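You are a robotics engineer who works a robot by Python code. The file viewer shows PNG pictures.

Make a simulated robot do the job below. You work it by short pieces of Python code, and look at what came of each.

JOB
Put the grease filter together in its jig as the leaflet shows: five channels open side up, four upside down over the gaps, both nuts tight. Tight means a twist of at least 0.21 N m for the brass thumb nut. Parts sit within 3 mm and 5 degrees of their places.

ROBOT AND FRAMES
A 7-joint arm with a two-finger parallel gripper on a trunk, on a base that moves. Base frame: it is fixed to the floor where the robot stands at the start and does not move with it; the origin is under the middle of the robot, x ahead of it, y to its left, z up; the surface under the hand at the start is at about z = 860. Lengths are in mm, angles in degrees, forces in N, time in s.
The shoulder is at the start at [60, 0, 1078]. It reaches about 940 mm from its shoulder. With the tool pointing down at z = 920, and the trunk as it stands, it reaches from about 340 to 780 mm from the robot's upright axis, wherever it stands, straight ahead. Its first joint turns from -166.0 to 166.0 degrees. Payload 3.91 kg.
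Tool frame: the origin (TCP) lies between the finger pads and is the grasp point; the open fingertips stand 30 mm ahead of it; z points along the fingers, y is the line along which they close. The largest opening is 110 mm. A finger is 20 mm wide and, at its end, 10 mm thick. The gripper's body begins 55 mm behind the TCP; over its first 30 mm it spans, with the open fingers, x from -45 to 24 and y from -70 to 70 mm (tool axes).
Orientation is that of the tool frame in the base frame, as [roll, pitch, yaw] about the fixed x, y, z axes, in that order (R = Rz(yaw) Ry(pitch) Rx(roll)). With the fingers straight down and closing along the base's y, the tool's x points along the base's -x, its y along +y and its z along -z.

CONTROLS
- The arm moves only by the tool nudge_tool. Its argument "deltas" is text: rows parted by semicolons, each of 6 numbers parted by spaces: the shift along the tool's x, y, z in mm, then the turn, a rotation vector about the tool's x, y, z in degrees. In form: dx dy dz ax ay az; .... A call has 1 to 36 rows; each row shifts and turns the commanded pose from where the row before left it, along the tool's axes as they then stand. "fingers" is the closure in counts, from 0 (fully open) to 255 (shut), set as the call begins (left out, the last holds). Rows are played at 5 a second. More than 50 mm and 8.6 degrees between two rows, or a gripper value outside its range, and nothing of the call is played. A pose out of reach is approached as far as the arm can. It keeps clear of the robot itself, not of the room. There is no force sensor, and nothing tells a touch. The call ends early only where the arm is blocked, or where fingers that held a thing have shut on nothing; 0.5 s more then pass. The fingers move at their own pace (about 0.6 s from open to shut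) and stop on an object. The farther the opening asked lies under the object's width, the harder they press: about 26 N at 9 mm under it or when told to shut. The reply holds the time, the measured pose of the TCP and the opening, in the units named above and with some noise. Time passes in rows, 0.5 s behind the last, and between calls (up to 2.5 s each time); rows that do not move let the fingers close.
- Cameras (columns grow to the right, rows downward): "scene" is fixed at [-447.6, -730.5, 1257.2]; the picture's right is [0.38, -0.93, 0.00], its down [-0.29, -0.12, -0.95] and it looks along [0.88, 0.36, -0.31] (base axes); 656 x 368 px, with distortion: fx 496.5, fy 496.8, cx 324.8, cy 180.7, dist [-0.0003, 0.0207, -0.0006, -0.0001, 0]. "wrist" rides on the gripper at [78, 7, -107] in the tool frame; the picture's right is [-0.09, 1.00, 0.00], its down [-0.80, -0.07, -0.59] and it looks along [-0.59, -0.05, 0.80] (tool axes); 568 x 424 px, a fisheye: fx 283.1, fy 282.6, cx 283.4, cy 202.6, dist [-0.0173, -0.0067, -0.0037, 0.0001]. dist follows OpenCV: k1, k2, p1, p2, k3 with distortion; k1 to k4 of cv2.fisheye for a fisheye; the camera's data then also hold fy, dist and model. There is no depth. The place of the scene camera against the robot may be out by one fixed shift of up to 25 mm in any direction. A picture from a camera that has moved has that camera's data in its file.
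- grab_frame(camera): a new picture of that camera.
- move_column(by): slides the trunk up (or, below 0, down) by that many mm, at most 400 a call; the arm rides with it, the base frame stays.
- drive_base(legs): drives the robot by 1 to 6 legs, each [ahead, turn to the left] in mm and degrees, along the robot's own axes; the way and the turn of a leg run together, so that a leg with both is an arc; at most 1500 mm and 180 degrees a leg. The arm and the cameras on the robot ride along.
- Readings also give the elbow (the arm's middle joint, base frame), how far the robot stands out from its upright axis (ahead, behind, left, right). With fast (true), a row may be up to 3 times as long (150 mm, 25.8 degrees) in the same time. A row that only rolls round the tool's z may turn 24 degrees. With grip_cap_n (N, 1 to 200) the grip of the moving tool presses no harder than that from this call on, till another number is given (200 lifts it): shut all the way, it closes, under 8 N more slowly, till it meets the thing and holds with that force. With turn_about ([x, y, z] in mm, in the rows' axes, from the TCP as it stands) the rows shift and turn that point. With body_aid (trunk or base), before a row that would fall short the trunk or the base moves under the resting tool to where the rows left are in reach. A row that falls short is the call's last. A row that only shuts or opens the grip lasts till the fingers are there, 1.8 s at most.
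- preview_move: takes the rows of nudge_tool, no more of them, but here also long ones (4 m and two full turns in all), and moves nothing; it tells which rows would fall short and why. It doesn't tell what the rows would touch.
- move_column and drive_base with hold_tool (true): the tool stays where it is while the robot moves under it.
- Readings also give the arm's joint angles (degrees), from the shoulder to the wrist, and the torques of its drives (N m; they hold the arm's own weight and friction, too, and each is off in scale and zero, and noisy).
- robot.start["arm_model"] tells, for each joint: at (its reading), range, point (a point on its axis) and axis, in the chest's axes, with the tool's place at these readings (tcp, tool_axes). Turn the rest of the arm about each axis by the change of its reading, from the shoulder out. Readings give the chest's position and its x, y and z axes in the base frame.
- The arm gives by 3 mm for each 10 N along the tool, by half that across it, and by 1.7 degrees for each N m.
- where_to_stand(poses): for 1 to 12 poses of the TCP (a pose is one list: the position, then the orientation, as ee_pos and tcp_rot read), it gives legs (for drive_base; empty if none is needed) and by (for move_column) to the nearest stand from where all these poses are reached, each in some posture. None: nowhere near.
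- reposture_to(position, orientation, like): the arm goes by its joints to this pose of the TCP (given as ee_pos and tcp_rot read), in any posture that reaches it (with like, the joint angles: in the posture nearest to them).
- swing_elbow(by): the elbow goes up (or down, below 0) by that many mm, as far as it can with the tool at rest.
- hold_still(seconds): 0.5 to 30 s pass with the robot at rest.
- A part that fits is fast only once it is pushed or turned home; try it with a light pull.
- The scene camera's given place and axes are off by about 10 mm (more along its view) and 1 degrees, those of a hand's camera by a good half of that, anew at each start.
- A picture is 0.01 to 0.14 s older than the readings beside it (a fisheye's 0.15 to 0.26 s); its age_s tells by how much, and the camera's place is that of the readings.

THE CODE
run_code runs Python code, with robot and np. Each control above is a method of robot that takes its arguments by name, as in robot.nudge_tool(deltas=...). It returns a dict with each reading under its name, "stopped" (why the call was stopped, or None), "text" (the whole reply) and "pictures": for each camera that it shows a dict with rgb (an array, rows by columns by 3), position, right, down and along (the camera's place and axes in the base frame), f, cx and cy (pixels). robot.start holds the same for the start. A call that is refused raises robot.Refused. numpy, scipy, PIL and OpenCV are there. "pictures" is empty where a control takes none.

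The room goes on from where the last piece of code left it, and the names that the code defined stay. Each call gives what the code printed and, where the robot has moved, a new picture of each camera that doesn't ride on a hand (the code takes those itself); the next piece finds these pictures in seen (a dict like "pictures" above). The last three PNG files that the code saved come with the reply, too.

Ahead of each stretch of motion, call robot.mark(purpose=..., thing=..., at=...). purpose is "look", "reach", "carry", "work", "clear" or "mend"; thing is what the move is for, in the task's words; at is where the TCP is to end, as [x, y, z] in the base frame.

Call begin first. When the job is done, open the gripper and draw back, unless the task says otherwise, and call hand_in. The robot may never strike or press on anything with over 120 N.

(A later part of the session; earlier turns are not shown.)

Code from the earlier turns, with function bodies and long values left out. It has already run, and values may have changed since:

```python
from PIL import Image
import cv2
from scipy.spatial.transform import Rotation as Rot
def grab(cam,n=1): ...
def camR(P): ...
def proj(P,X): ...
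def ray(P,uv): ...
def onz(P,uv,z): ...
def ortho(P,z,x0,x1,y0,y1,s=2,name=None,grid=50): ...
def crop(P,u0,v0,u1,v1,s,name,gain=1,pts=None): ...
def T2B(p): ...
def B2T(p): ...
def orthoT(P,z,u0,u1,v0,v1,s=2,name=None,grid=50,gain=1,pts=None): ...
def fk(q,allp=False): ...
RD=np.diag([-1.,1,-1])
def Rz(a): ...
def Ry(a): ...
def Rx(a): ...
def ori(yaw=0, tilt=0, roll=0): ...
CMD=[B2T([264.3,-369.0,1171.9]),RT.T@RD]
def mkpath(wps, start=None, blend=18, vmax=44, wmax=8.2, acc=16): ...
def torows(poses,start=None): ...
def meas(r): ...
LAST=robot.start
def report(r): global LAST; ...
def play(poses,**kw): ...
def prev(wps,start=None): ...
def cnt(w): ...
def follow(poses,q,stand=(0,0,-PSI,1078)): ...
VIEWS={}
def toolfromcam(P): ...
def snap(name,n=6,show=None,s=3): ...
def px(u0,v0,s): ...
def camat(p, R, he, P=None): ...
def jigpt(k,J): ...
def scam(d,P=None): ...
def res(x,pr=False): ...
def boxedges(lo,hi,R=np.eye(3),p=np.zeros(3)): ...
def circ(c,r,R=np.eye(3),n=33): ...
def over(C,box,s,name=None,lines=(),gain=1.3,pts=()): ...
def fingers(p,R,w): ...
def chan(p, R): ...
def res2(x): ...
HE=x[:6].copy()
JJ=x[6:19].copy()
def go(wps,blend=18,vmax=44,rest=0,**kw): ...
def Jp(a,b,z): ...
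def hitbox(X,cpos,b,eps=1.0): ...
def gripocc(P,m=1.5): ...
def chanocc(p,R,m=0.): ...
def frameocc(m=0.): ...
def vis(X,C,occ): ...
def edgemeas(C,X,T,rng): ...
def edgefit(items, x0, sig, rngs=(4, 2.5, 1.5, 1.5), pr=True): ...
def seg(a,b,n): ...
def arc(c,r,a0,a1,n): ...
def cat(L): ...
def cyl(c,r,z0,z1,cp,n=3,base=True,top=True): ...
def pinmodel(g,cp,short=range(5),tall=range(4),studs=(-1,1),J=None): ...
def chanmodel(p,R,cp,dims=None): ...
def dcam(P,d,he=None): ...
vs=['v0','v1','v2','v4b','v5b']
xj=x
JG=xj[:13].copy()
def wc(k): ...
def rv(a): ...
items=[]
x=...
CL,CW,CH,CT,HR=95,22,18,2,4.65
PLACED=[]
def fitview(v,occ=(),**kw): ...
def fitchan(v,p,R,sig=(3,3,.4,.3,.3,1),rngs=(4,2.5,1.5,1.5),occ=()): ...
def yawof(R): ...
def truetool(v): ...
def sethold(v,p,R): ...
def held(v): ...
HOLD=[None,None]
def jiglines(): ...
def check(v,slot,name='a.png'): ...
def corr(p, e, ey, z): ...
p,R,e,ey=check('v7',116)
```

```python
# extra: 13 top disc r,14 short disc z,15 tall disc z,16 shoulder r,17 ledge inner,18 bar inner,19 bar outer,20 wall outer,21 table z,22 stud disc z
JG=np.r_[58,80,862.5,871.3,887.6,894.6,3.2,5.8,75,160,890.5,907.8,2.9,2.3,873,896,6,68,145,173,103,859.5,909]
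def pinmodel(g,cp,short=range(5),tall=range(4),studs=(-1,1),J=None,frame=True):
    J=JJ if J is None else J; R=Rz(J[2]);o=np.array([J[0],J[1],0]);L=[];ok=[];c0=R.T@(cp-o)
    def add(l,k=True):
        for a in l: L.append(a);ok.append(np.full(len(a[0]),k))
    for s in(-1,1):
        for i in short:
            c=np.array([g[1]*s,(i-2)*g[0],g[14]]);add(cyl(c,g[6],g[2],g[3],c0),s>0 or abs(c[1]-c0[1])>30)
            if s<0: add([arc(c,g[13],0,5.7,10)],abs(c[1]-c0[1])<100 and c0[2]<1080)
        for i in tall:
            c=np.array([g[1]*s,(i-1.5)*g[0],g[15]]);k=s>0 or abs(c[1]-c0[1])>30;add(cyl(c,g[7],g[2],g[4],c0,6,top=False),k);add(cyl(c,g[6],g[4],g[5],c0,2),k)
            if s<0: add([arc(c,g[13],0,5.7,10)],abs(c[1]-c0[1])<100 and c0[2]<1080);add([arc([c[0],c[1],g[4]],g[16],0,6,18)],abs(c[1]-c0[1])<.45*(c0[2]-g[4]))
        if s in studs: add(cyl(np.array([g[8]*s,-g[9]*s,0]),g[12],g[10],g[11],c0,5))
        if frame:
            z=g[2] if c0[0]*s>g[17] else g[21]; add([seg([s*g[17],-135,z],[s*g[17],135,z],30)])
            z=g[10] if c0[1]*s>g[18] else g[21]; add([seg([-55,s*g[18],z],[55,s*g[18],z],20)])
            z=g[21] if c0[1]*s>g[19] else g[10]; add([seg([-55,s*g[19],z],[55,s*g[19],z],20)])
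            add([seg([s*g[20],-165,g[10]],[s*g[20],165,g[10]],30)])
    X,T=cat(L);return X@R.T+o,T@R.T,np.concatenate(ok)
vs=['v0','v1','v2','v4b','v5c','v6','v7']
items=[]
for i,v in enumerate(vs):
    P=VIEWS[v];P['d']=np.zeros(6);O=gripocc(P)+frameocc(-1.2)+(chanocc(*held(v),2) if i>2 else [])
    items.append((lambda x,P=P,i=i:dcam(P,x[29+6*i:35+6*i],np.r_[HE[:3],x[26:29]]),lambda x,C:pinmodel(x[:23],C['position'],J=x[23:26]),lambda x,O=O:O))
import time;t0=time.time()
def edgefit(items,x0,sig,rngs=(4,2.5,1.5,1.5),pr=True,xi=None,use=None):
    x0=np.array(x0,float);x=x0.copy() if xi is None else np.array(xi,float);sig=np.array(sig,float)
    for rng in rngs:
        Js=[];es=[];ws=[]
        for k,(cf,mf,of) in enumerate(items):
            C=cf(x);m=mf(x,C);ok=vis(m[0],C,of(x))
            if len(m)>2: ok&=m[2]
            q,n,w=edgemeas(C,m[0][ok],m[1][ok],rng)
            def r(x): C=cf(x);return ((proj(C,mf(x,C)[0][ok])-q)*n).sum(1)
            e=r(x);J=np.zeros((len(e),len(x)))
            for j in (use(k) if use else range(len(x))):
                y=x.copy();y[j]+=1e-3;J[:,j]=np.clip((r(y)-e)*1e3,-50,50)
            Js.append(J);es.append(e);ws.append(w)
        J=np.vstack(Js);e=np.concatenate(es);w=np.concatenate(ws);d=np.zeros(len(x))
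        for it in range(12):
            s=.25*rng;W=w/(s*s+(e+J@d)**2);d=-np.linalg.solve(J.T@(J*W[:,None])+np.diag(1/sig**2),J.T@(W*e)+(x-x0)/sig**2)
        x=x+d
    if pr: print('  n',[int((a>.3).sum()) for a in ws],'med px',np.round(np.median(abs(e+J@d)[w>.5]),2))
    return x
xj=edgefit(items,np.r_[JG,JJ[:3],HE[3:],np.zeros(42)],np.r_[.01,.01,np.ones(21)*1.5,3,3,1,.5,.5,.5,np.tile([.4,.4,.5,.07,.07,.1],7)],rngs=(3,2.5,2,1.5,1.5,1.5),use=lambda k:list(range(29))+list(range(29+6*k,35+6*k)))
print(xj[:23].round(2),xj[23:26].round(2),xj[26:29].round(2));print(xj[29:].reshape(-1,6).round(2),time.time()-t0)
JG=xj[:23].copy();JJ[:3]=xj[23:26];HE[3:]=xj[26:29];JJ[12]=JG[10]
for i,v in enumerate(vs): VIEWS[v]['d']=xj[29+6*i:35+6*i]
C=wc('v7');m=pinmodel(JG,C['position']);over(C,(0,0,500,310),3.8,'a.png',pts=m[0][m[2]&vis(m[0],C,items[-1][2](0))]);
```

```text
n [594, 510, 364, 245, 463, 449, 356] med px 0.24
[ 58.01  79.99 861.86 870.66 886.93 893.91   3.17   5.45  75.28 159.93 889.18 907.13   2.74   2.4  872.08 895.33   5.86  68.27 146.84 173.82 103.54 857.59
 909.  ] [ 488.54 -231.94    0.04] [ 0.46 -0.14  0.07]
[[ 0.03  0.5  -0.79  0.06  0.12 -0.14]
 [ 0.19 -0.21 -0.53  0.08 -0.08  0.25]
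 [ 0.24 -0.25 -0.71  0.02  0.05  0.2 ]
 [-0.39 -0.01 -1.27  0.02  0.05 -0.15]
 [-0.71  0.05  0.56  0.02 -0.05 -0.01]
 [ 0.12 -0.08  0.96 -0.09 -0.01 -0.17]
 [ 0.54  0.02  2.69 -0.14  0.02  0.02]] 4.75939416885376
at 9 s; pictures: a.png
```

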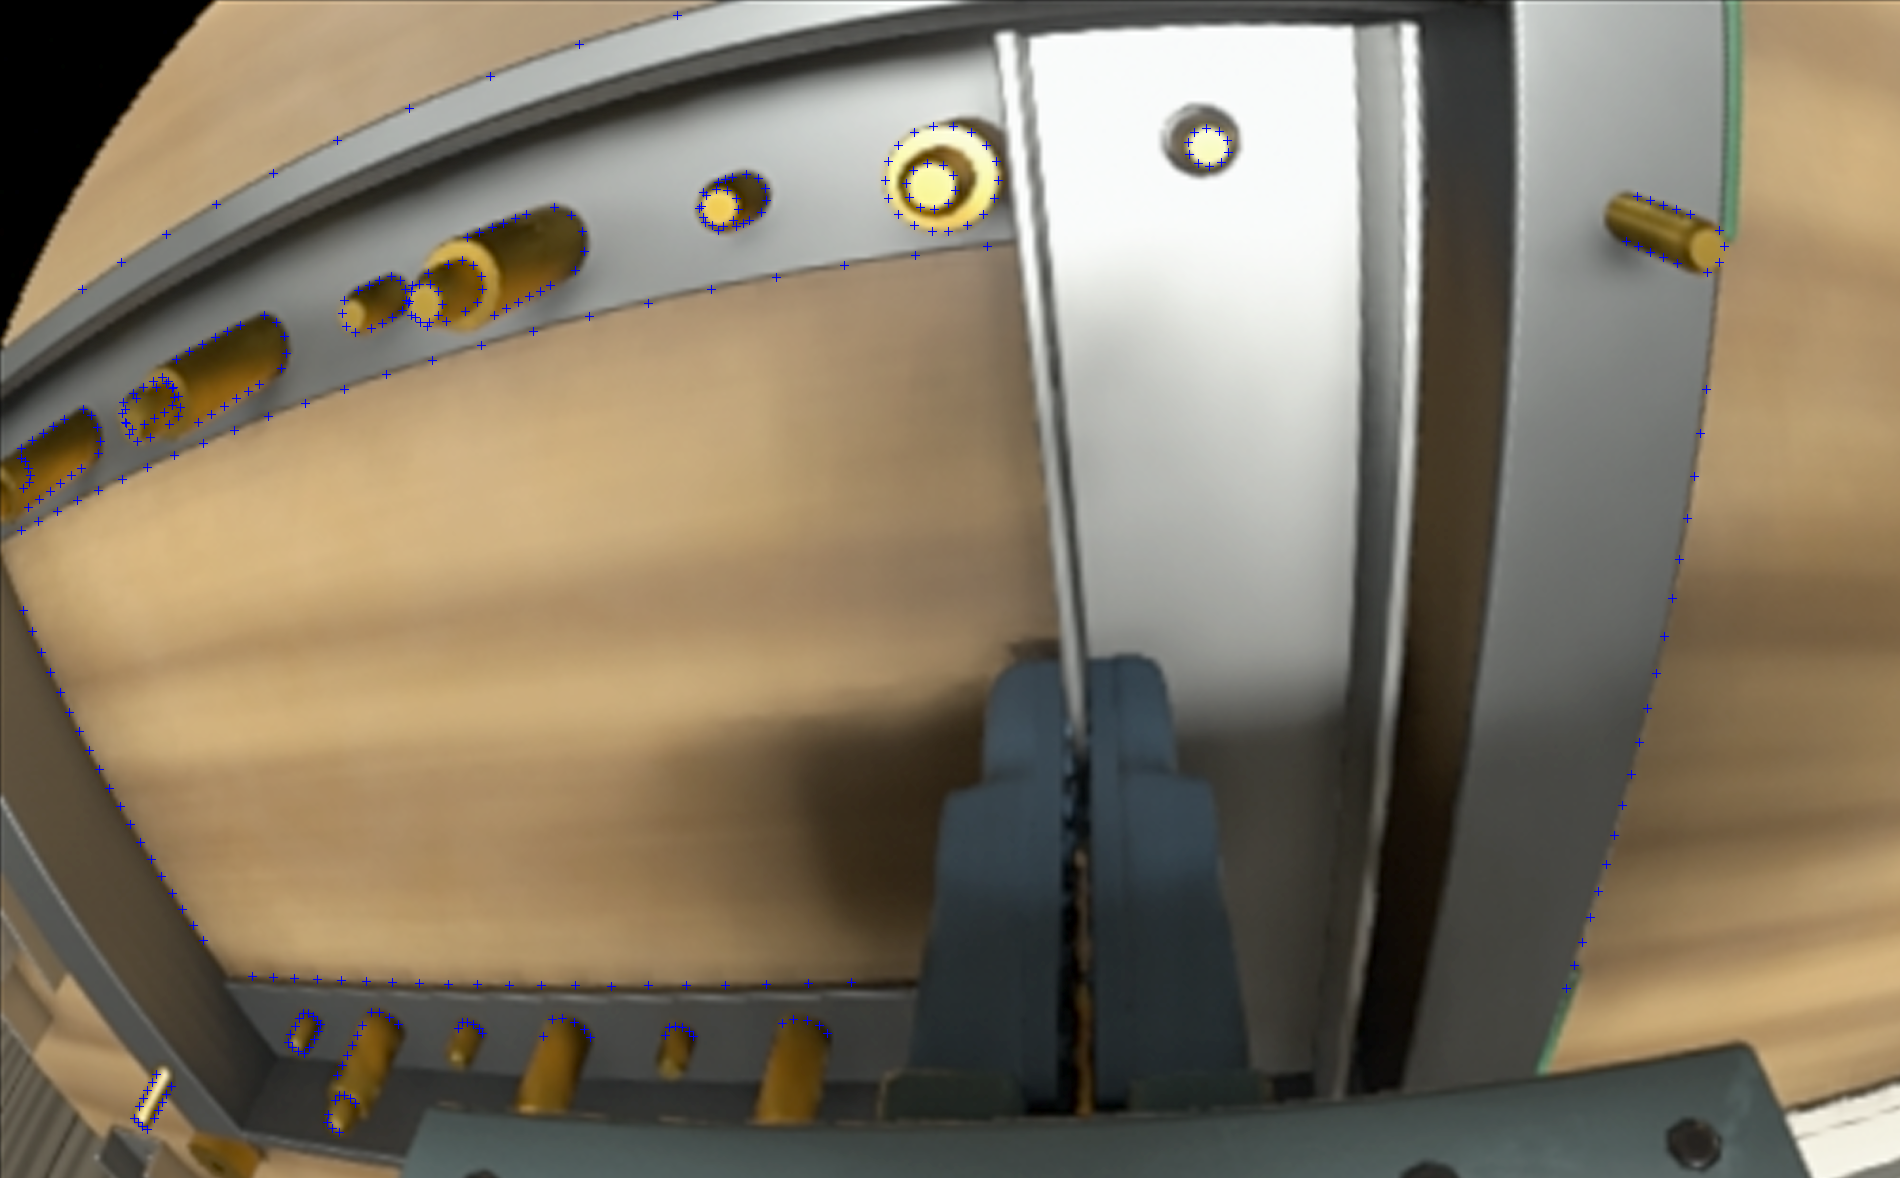

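```python
def settle(t=.5): report(robot.hold_still(seconds=t))
def fitview(v,occ=(),sig=(1,1,1,.1,.1,.25),rngs=(3,2,1.5,1.5),**kw):
    P=VIEWS[v]; O=gripocc(P)+frameocc(-1.2)+list(occ)+[b for c in PLACED for b in chanocc(*c,.7)]
    P['d']=edgefit([(lambda x:dcam(P,x),lambda x,C:pinmodel(JG,C['position'],**kw),lambda x:O)],np.zeros(6),sig,rngs=rngs); print('  view corr',P['d'].round(2)); return wc(v)
settle(); p,R,e,ey=check('v8',116)
```

```text
t 9.8 stop None pos [ 487.8 -136.8  899.4] err [-0.3 -0.1  1.3] rot err [ 0.1  -0.2  -0.08] w 1.9 
   q [11.7, 40.0, -40.9, 114.0, 40.3, 40.9, -54.6] tau [0.46, -14.05, -3.04, -2.64, -0.19, -0.1, 0.05]
v8 tool(cam) [ 487.28 -136.77  899.29] -cmd [-0.86 -0.04  1.23] [ 0.1  -0.15 -0.11]
  n [379] med px 0.24
  view corr [ 0.66  0.12 -1.18 -0.11 -0.03 -0.1 ]
  n [74] med px 0.19
  chan [ 488.12 -116.11  862.  ] yaw -0.13 x [-0.04 -0.51  0.04 -0.08 -0.16 -0.22]
  to go [0.34 0.17 0.  ] 0.17
at 10 s; pictures: scene, a.png
```

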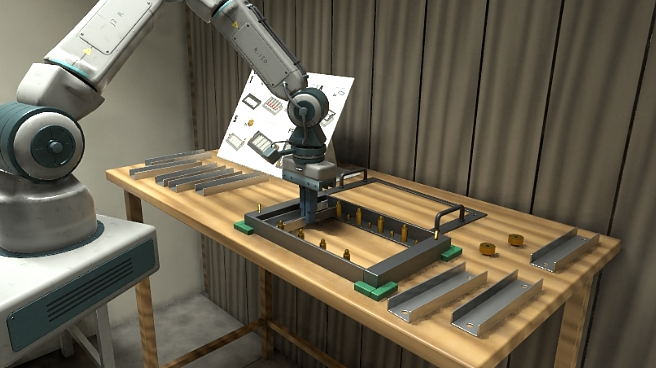

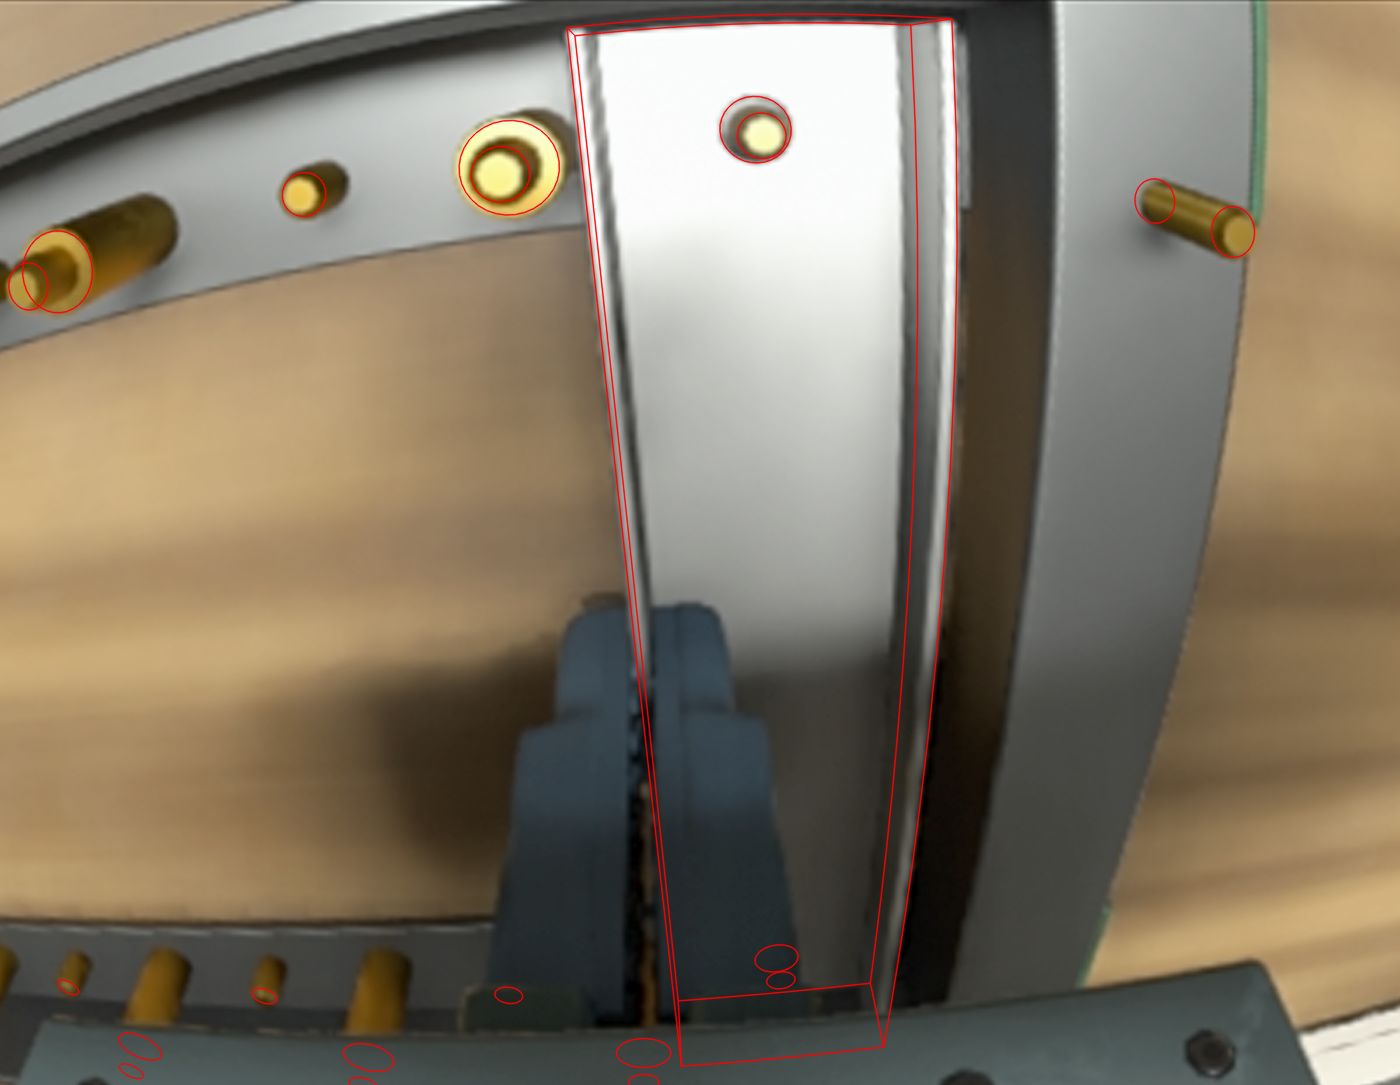

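```python
JG[[2,3,4,5,10,11,14,15,21,22]]+=1.1; JJ[12]=JG[10]; ZT=859.8
for P in VIEWS.values():
    if 'd' in P: P['d']=P['d']+[0,0,1.1,0,0,0]
PLACED.append((p+[0,0,1.1],R))
def orthoC(C,z,u0,u1,v0,v1,s=2,name=None,grid=20,gain=1.2,lines=()):
    xs=np.arange(u1,u0,-1/s); ys=np.arange(v1,v0,-1/s)
    X,Y=np.meshgrid(xs,ys,indexing='ij'); uv=proj(C,np.stack([X,Y,np.full_like(X,z)],-1)).astype(np.float32)
    im=cv2.remap(C['rgb'],uv[...,0],uv[...,1],cv2.INTER_CUBIC); im=(255*(im/255.)**(1/gain)).astype(np.uint8)
    if grid:
        for x in np.arange(np.ceil(u0/grid)*grid,u1,grid):
            for y in np.arange(np.ceil(v0/grid)*grid,v1,grid): cv2.drawMarker(im,(int(round((v1-y)*s)),int(round((u1-x)*s))),(255,0,0),cv2.MARKER_CROSS,5,1)
            cv2.putText(im,str(int(x)),(2,int((u1-x)*s)),0,0.45,(0,255,255),1)
        for y in np.arange(np.ceil(v0/grid)*grid,v1,grid): cv2.putText(im,str(int(y)),(int((v1-y)*s),12),0,0.45,(0,255,255),1)
    for L in lines:
        Q=C['position']+(L-C['position'])*((z-C['position'][2])/(L[:,2]-C['position'][2]))[:,None]
        cv2.polylines(im,[np.round(np.c_[(v1-Q[:,1])*s,(u1-Q[:,0])*s]*8).astype(np.int32)],False,(0,255,0),1,cv2.LINE_AA,3)
    if name: Image.fromarray(im).save(name)
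    return im
D=fitchan('v2',[521,185,ZT],Rz(-2.5),sig=(4,4,.3,.1,.1,2),rngs=(5,4,2.5,1.5,1.5))
E=fitchan('v2',[487,257,ZT],Rz(-2),sig=(4,4,.3,.1,.1,2),rngs=(5,4,2.5,1.5,1.5),occ=chanocc(*D,1))
orthoC(wc('v2'),861,340,660,100,450,4,'a.png',lines=chan(*D)+chan(*E));
```

```text
n [63] med px 0.28
  chan [520.55 184.14 860.11] yaw -2.1 x [-0.45 -0.86  0.31  0.05  0.    0.4 ]
  n [63] med px 0.17
  chan [485.61 253.61 860.24] yaw -1.54 x [-1.39 -3.39  0.44  0.01 -0.09  0.46]
at 10 s; pictures: a.png
```

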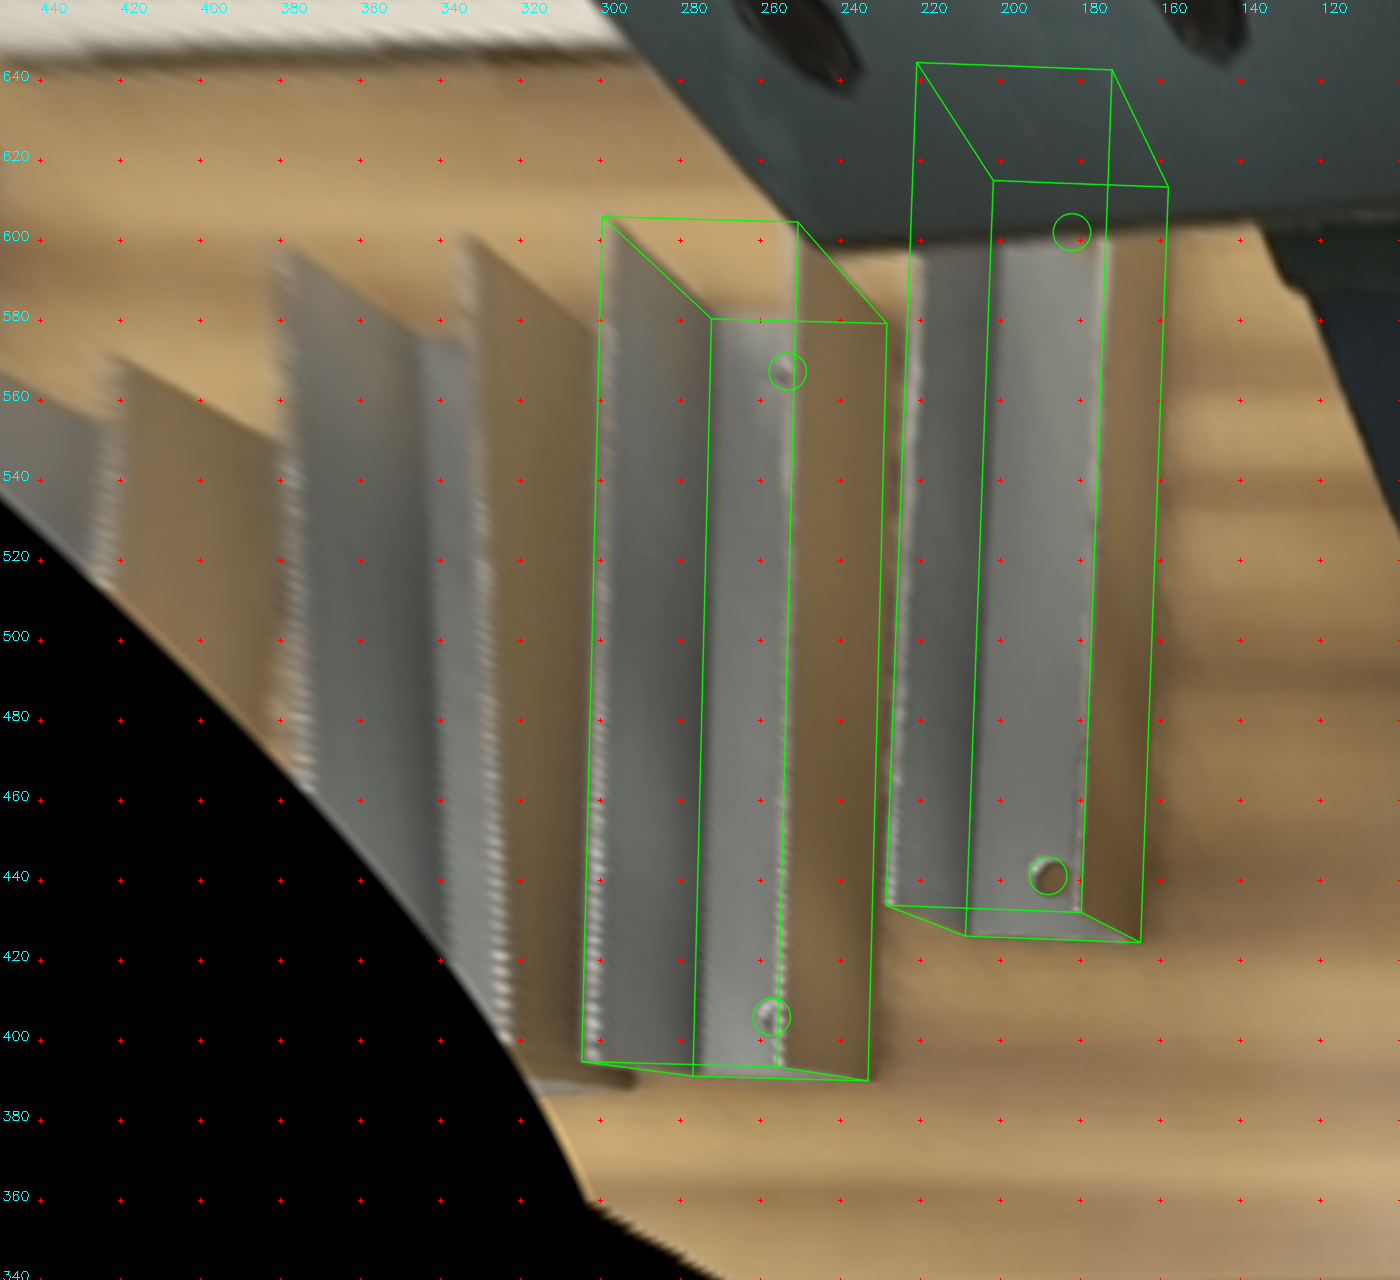

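```python
def mark(pu,th,p): robot.mark(purpose=pu,thing=th,at=T2B(p).round().tolist())
def up(p,z): return np.array([p[0],p[1],z],float)
def grip(c,**kw): return play([tuple(CMD)],fingers=c,**kw)
mark('clear','first channel',CMD[0]); grip(cnt(22))
yw=yawof(D[1]); g=up(D[0]+Rz(yw)@[0,20.5,0],895.5)
mark('reach','second channel',g)
go([(up(CMD[0],965),CMD[1]),(up(g,955),ori(yw)),(g,ori(yw),30)],blend=12)
grip(255); P=snap('d1')
p,R=fitchan('d1',D[0],Rz(yw)); sethold('d1',p,R); print(HOLD[0])
E=fitchan('d1',*E,occ=chanocc(p,R,1)); F=fitchan('d1',[482,320,ZT],Rz(2),sig=(4,4,.3,.1,.1,2),rngs=(6,4,2.5,1.5,1.5),occ=chanocc(*E,1))
over(wc('d1'),(0,0,568,320),3.2,'a.png',chan(p,R)+chan(*E)+chan(*F));
```

```text
t 10.4 stop None pos [ 488.9 -137.8  898.5] err [ 0.8 -1.1  0.4] rot err [ 0.1  -0.2  -0.08] w 21.8 
   q [11.8, 40.1, -40.8, 114.0, 40.4, 40.8, -54.7] tau [-0.25, -14.87, -2.86, -3.17, -0.14, 0.06, 0.09]
t 13.7 stop None pos [521.3 202.3 896. ] err [-0.1 -2.3  0.5] rot err [-0.1  0.1  0. ] w 21.8 
   q [-28.5, 44.9, -41.4, 106.0, 40.8, 45.2, -9.5] tau [-0.18, -16.62, -3.43, -2.83, -0.1, -0.01, 0.04]
t 14.2 stop None pos [521.2 202.4 896. ] err [-0.1 -2.2  0.5] rot err [-0.1  0.1  0. ] w 1.6 
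   q [-28.5, 44.9, -41.4, 106.0, 40.8, 45.2, -9.6] tau [-0.1, -16.64, -3.55, -3.18, -0.14, 0.07, 0.06]
d1 tool(cam) [520.71 204.03 897.79] -cmd [-0.6  -0.59  2.29] [-0.26 -0.04  0.06]
  n [50] med px 0.16
  chan [518.23 184.28 859.72] yaw -1.91 x [-2.33  0.14 -0.39 -0.1  -0.28  0.19]
[  1.80294031 -19.65597954  38.16331633]
  n [49] med px 0.38
  chan [484.19 253.14 860.06] yaw -2.24 x [-1.43 -0.47 -0.18 -0.12  0.05 -0.7 ]
  n [58] med px 0.18
  chan [479.91 319.52 859.99] yaw 2.41 x [-2.09 -0.48  0.19  0.02 -0.01  0.41]
at 14 s; pictures: scene, a.png
```

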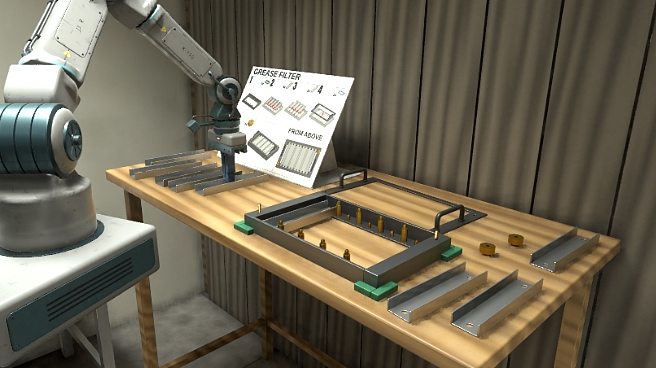

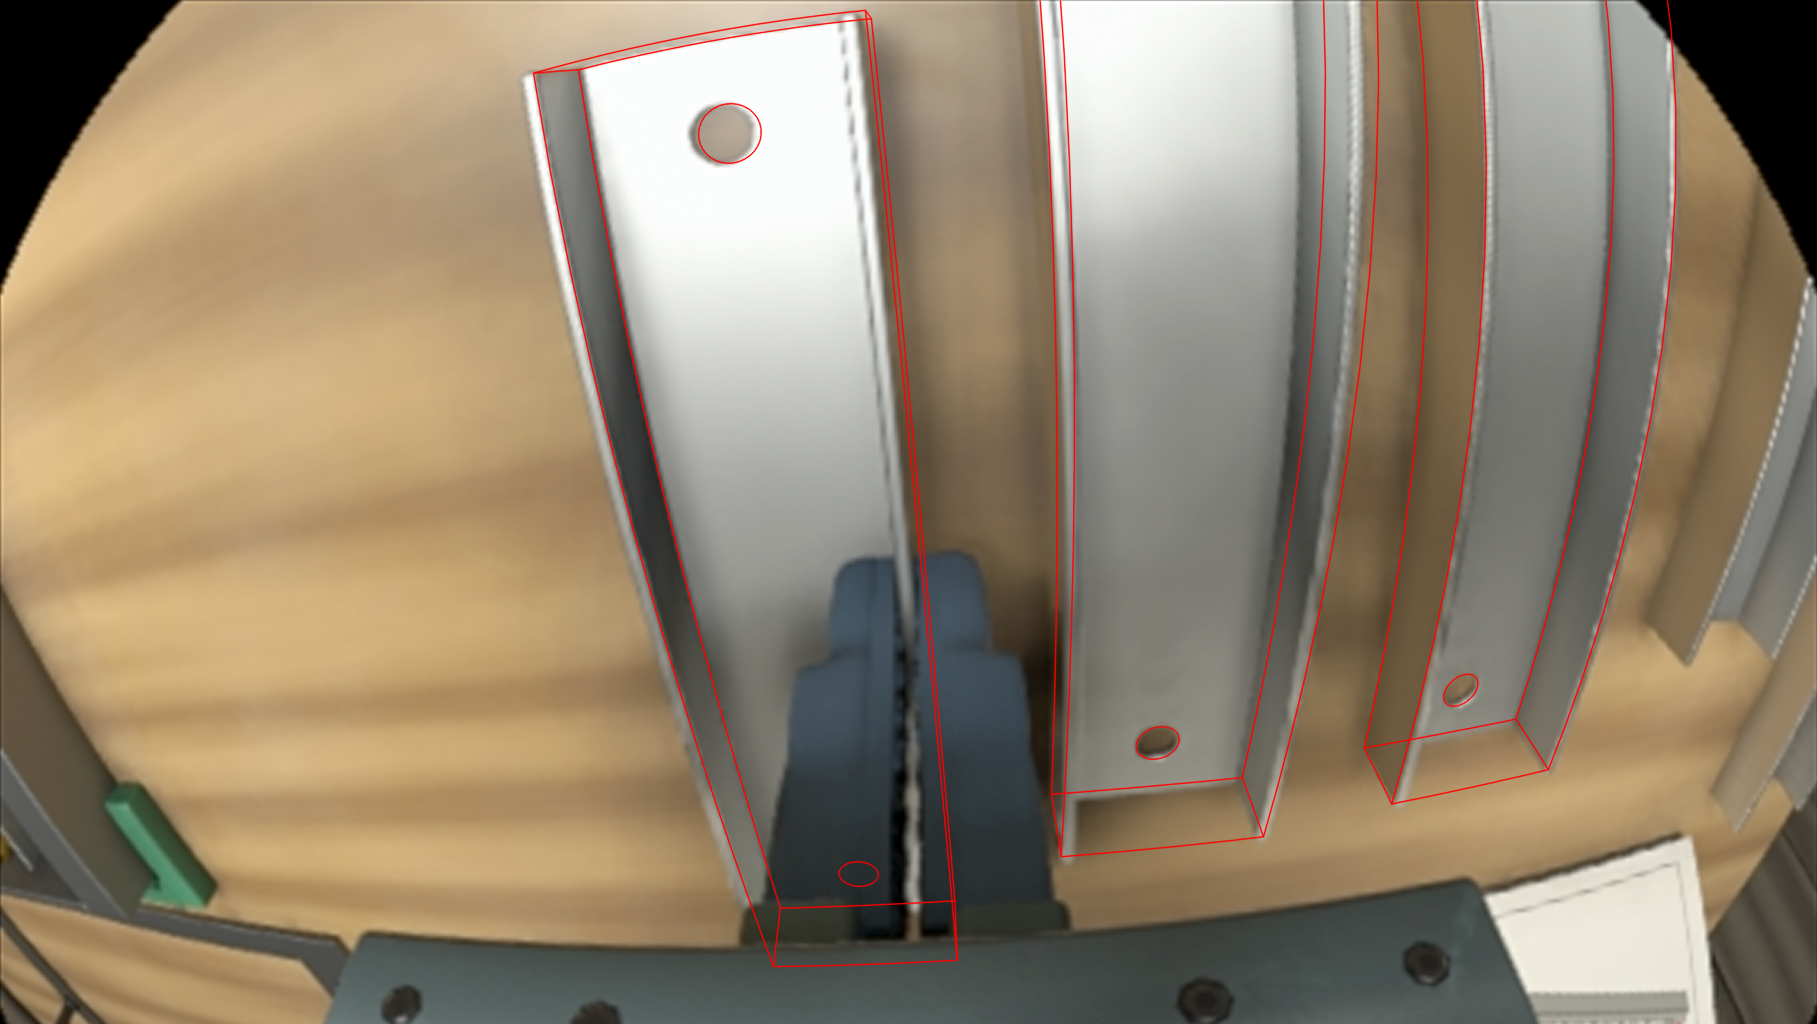

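```python
def chanmodel(p,R,cp,dims=None):
    l,w,h,t,hr=dims if dims is not None else (CL,CW,CH,CT,HR); c=R.T@(cp-p);L=[]; inv=c[2]<0; zh=0 if inv else t
    for s in(-1,1):
        a=np.arctan2(c[1],c[0]-80*s); L.append(arc([80*s,0,zh],hr,a-1.6,a+1.6,24)); L.append(arc([80*s,0,t-zh],hr,a+np.pi-1.4,a+np.pi+1.4,18))
        side=c[1]*s>w; z=(h if side else 0) if inv else (0 if side else h)
        L.append(seg([-l+3,s*w,z],[l-3,s*w,z],36))
        if not inv: L.append(seg([-l+3,s*(w-t),h],[l-3,s*(w-t),h],30))
        out=c[0]*s>l; z=(t-zh) if out else zh
        L.append(seg([s*l,-w+4,z],[s*l,w-4,z],10))
    X,T=cat(L); return X@R.T+p,T@R.T
def snap(name,n=6,show=None,s=3):
    P=grab('wrist',n); a,A=toolfromcam(P); b,B=meas(LAST); P['cam']=(a,A);P['ee']=(b,B); P['cp'],P['cR']=CMD[0].copy(),CMD[1].copy(); P['w']=LAST['width']; P['q']=LAST['joint angles']; VIEWS[name]=P
    ok=np.linalg.norm((a+b)/2-CMD[0])<2.5
    P['tp']=(a+b+CMD[0])/3 if ok else (a+b)/2; P['tR']=Rot.from_matrix([A,B,CMD[1]] if ok else [A,B]).mean().as_matrix()
    print(name,'cam-cmd',(a-CMD[0]).round(2),Rot.from_matrix(A@CMD[1].T).as_rotvec(degrees=True).round(2))
    if show: crop(P,0,0,568,424,s,show,1.2)
    return P
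def check(v,slot,name='a.png'):
    settle(); snap(v); fitview(v,chanocc(*held(v),2)); p,R=fitchan(v,*held(v),sig=(2,1,.4,.3,.3,.5),rngs=(3,2,1.5,1.5),occ=frameocc()); sethold(v,p,R)
    e=Jp(0,slot,p[2])-p; ey=JJ[2]-yawof(R); print('  to go',e.round(2),round(ey,2),'hold',HOLD[0].round(2),'true-cmd',(truetool(v)[0]-CMD[0]).round(2))
    over(wc(v),(60,0,510,310),3.5,name,jiglines()+chan(p,R)); return p,R,e,ey
def toolfor(slot,z): R=ori(JJ[2]); return Jp(0,slot,z)-R@HOLD[0],R
HOLD[:]=[np.array([1.9,-21,36.3]),RD.T]
t,Rt=toolfor(-116,900); mark('carry','second channel',toolfor(-116,863)[0])
go([(up(CMD[0],970),CMD[1]),(up(t,965),Rt),(t,Rt)],blend=12)
p,R,e,ey=check('d2',-116.2)
```

```text
t 18.3 stop None pos [ 488.9 -326.4  933.3] err [-1.6  0.5 -3. ] rot err [-0.1   0.2   0.06] w 1.6 
   q [33.8, 47.4, -42.6, 92.5, 37.2, 55.2, -66.1] tau [0.27, -18.91, -4.21, -4.16, -0.22, 0.08, 0.09]
t 18.8 stop None pos [ 489.1 -326.5  933.8] err [-1.4  0.4 -2.5] rot err [-0.1   0.2   0.06] w 1.6 
   q [33.8, 47.4, -42.6, 92.4, 37.2, 55.2, -66.1] tau [-0.23, -18.13, -3.8, -3.85, -0.11, 0.03, 0.04]
d2 cam-cmd [-2.41  3.12 -1.05] [-0.09  0.12  0.07]
  n [434] med px 0.25
  view corr [-0.93 -0.36 -0.04 -0.11 -0.15 -0.17]
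  n [110] med px 0.22
  chan [ 485.85 -346.94  898.01] yaw -0.32 x [ 0.11 -0.28 -0.25 -0.13 -0.12 -0.25]
  to go [ 2.76 -1.19  0.  ] 0.35 hold [  1.79 -21.28  36.55] true-cmd [-2.84  1.4  -1.82]
at 19 s; pictures: scene, a.png
```

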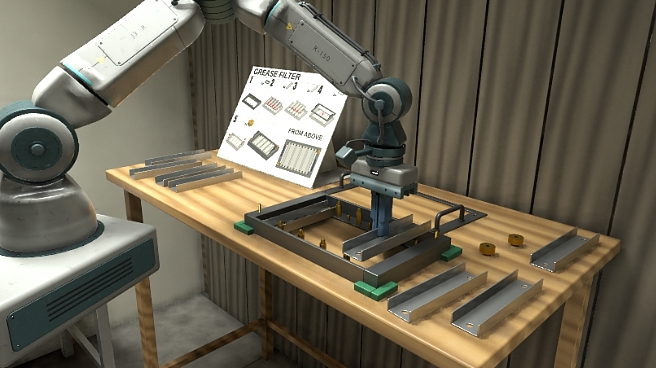

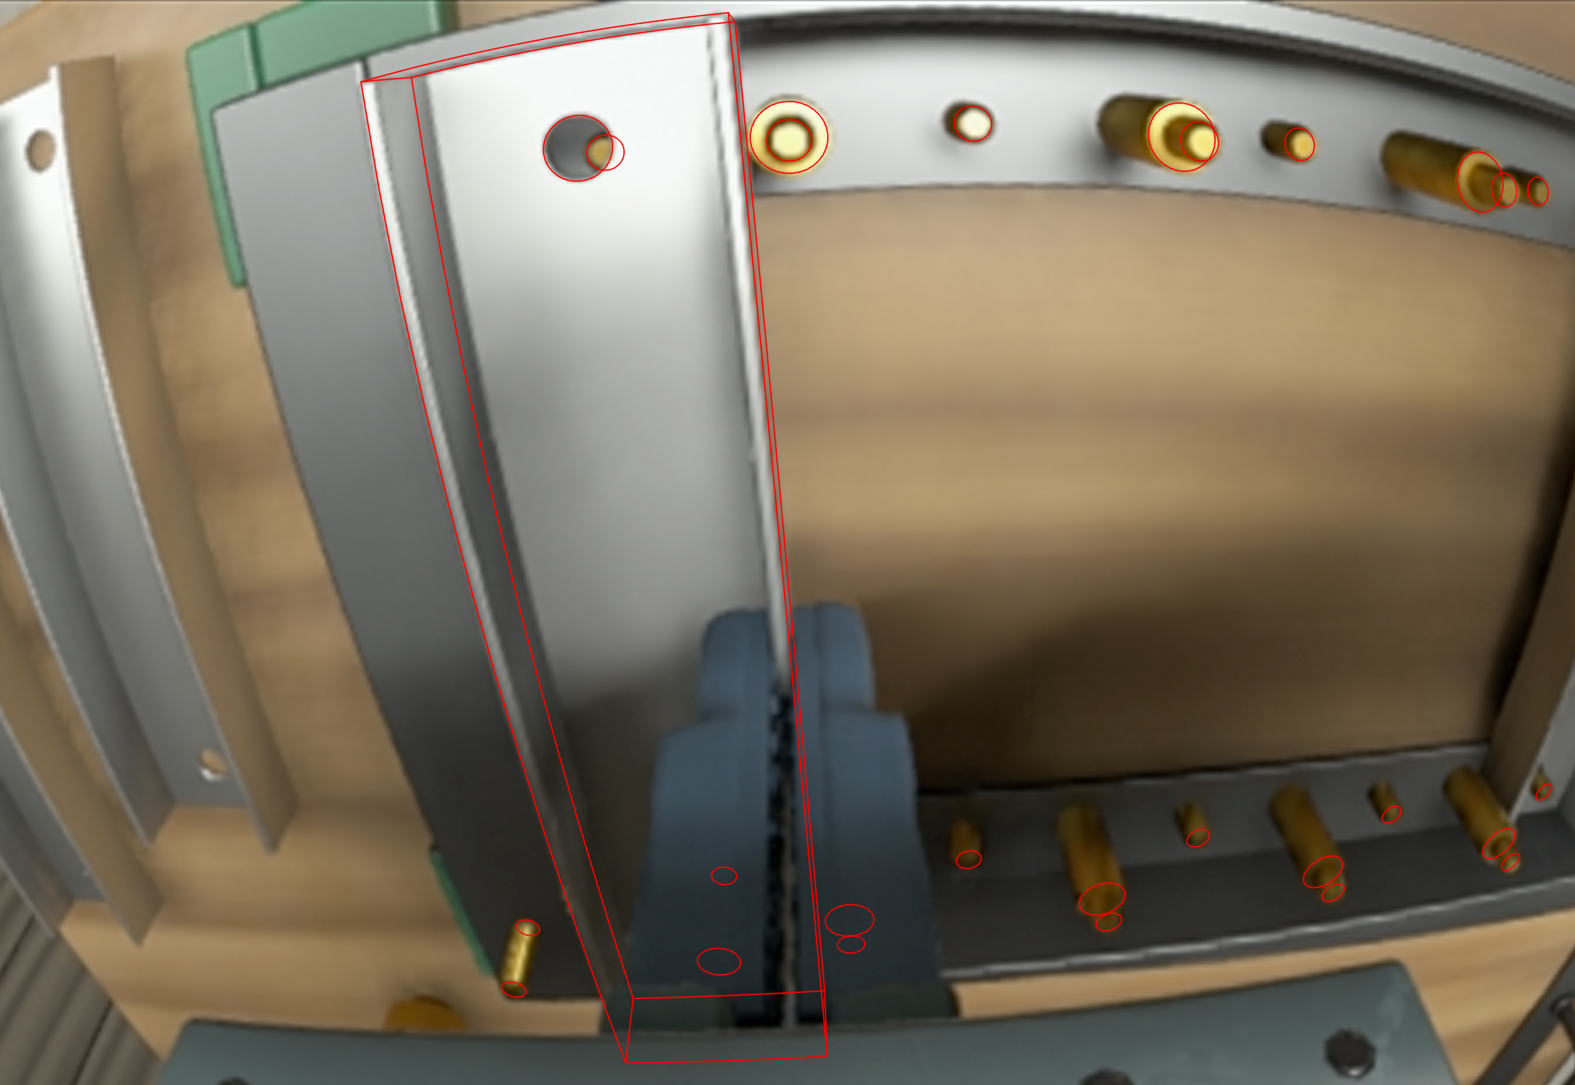

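```python
print(LAST['text'])
go([corr(p,e*.7,ey*.7,892)],vmax=5)
p,R,e,ey=check('d3',-116.2); print(LAST['text'])
```

```text
clock: 18.8
ee_pos: [320.9, -492.8, 933.8]
tcp_rot: [-179.9, -0.2, 156.9]
width: 1.6
joint angles: [33.8, 47.4, -42.6, 92.4, 37.2, 55.2, -66.1]
joint torques: [-0.23, -18.13, -3.8, -3.85, -0.11, 0.03, 0.04]
elbow: [295.4, -187.1, 1313.4]
trunk travel left (down, up): [-523.0, 87.0]
robot x, y, heading: [-2.8, 0.3, -0.2]
stands out: [384.0, 250.0, 258.0, 553.0]
chest position: [1.1, -0.2, 1078.3]
chest axes: [[1.0, 0.0001, -0.0001], [-0.0001, 1.0, 0.0002], [0.0001, -0.0002, 1.0]]
t 19.6 stop None pos [ 490.6 -328.1  930.5] err [-1.7 -0.4  0.2] rot err [-0.    0.3  -0.18] w 1.6 
   q [34.2, 48.1, -42.2, 91.9, 37.4, 55.1, -66.1] tau [-0.19, -18.67, -3.79, -4.03, -0.1, -0.04, 0.04]
t 20.1 stop None pos [ 490.6 -328.   930.9] err [-1.8 -0.2  0.6] rot err [-0.1   0.2  -0.18] w 1.6 
   q [34.2, 48.0, -42.2, 91.9, 37.4, 55.0, -66.1] tau [-0.12, -18.67, -3.72, -3.83, -0.12, 0.0, 0.04]
d3 cam-cmd [-2.34  0.49  1.47] [-0.04  0.11 -0.09]
  n [441] med px 0.25
  view corr [-1.52  0.39 -1.17 -0.13 -0.06 -0.25]
  n [109] med px 0.13
  chan [ 487.6  -348.66  893.36] yaw -0.32 x [-0.03  0.01  0.04  0.02 -0.   -0.01]
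  to go [1.02 0.52 0.  ] 0.36 hold [  1.81 -21.28  36.52] true-cmd [-2.89  0.49 -0.48]
clock: 20.1
ee_pos: [321.7, -494.7, 930.9]
tcp_rot: [-179.9, -0.2, 156.9]
width: 1.6
joint angles: [34.2, 48.0, -42.2, 91.9, 37.4, 55.0, -66.1]
joint torques: [-0.12, -18.67, -3.72, -3.83, -0.12, 0.0, 0.04]
elbow: [296.4, -187.5, 1310.9]
trunk travel left (down, up): [-523.0, 87.0]
robot x, y, heading: [-2.8, 0.3, -0.2]
stands out: [386.0, 250.0, 258.0, 555.0]
chest position: [1.1, -0.2, 1078.3]
chest axes: [[1.0, 0.0, -0.0001], [0.0, 1.0, 0.0001], [0.0001, -0.0001, 1.0]]
at 20 s; pictures: scene, a.png
```

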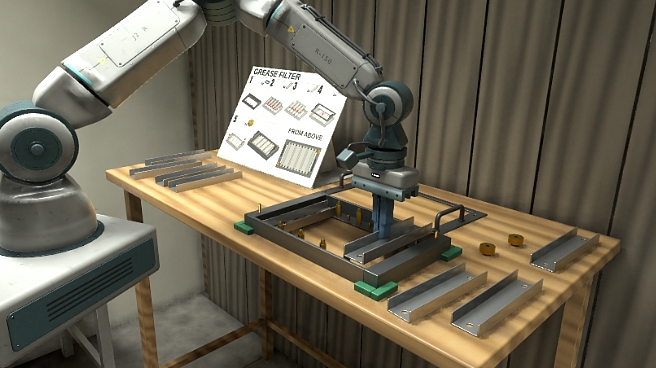

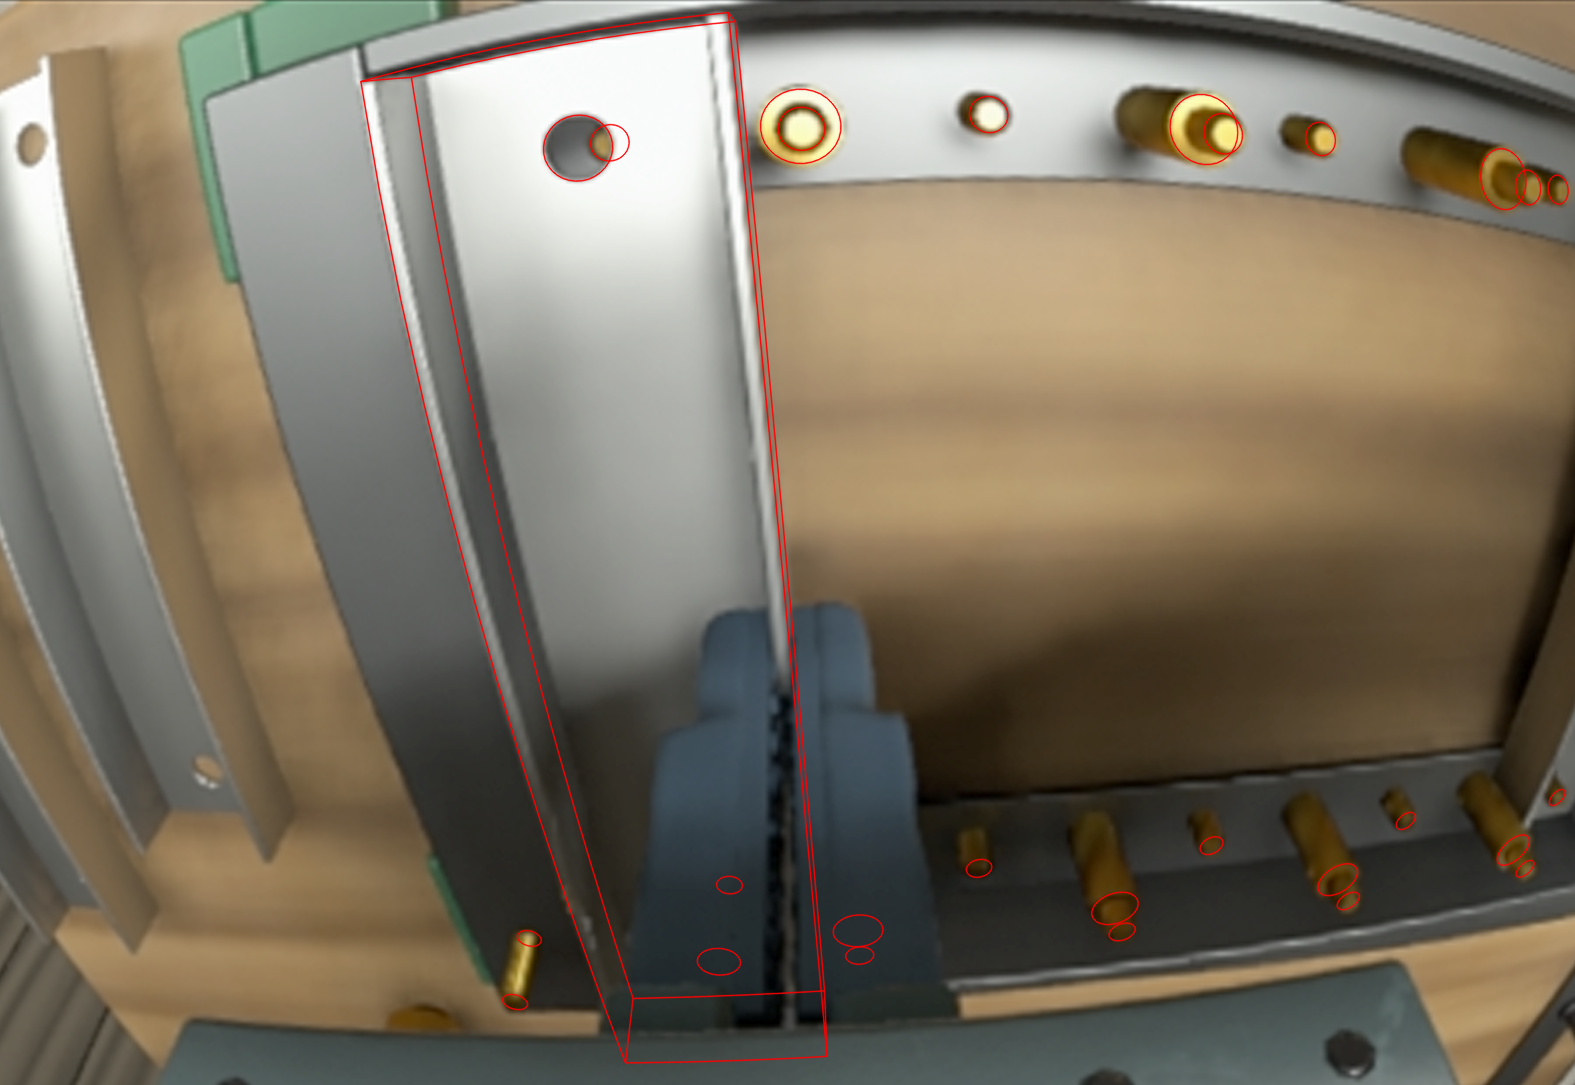

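```python
def lower(p,e,ey,z,k=.9,v=9): go([corr(p,e*k,ey*k,p[2]-4),corr(p,e*k,ey*k,z)],blend=1.5,vmax=v)
lower(p,e,ey,862.8)
p,R,e,ey=check('d4',-116)
```

```text
t 21.1 stop None pos [ 492.1 -325.9  900. ] err [-1.1  1.4  0.3] rot err [-0.1   0.2  -0.21] w 1.6 
   q [35.2, 50.5, -40.1, 92.3, 38.8, 52.0, -67.1] tau [-2.07, -18.92, -2.84, -4.0, 0.26, 0.14, 0.06]
t 21.6 stop None pos [ 492.1 -325.9  900. ] err [-1.1  1.4  0.3] rot err [-0.1   0.2  -0.21] w 1.6 
   q [35.2, 50.5, -40.1, 92.3, 38.8, 52.0, -67.1] tau [-2.1, -19.14, -2.9, -4.21, 0.3, 0.17, 0.0]
d4 cam-cmd [-1.14  2.07  1.25] [-0.15  0.25 -0.01]
  n [323] med px 0.26
  view corr [-1.16  0.08 -0.6  -0.08  0.01 -0.25]
  n [107] med px 0.24
  chan [ 489.42 -347.36  863.7 ] yaw -0.22 x [-0.02  0.08  0.52  0.27  0.23 -0.24]
  to go [-0.81 -0.58  0.  ] 0.25 hold [  1.83 -21.2   36.  ] true-cmd [-1.9   1.23 -0.1 ]
at 22 s; pictures: scene, a.png
```

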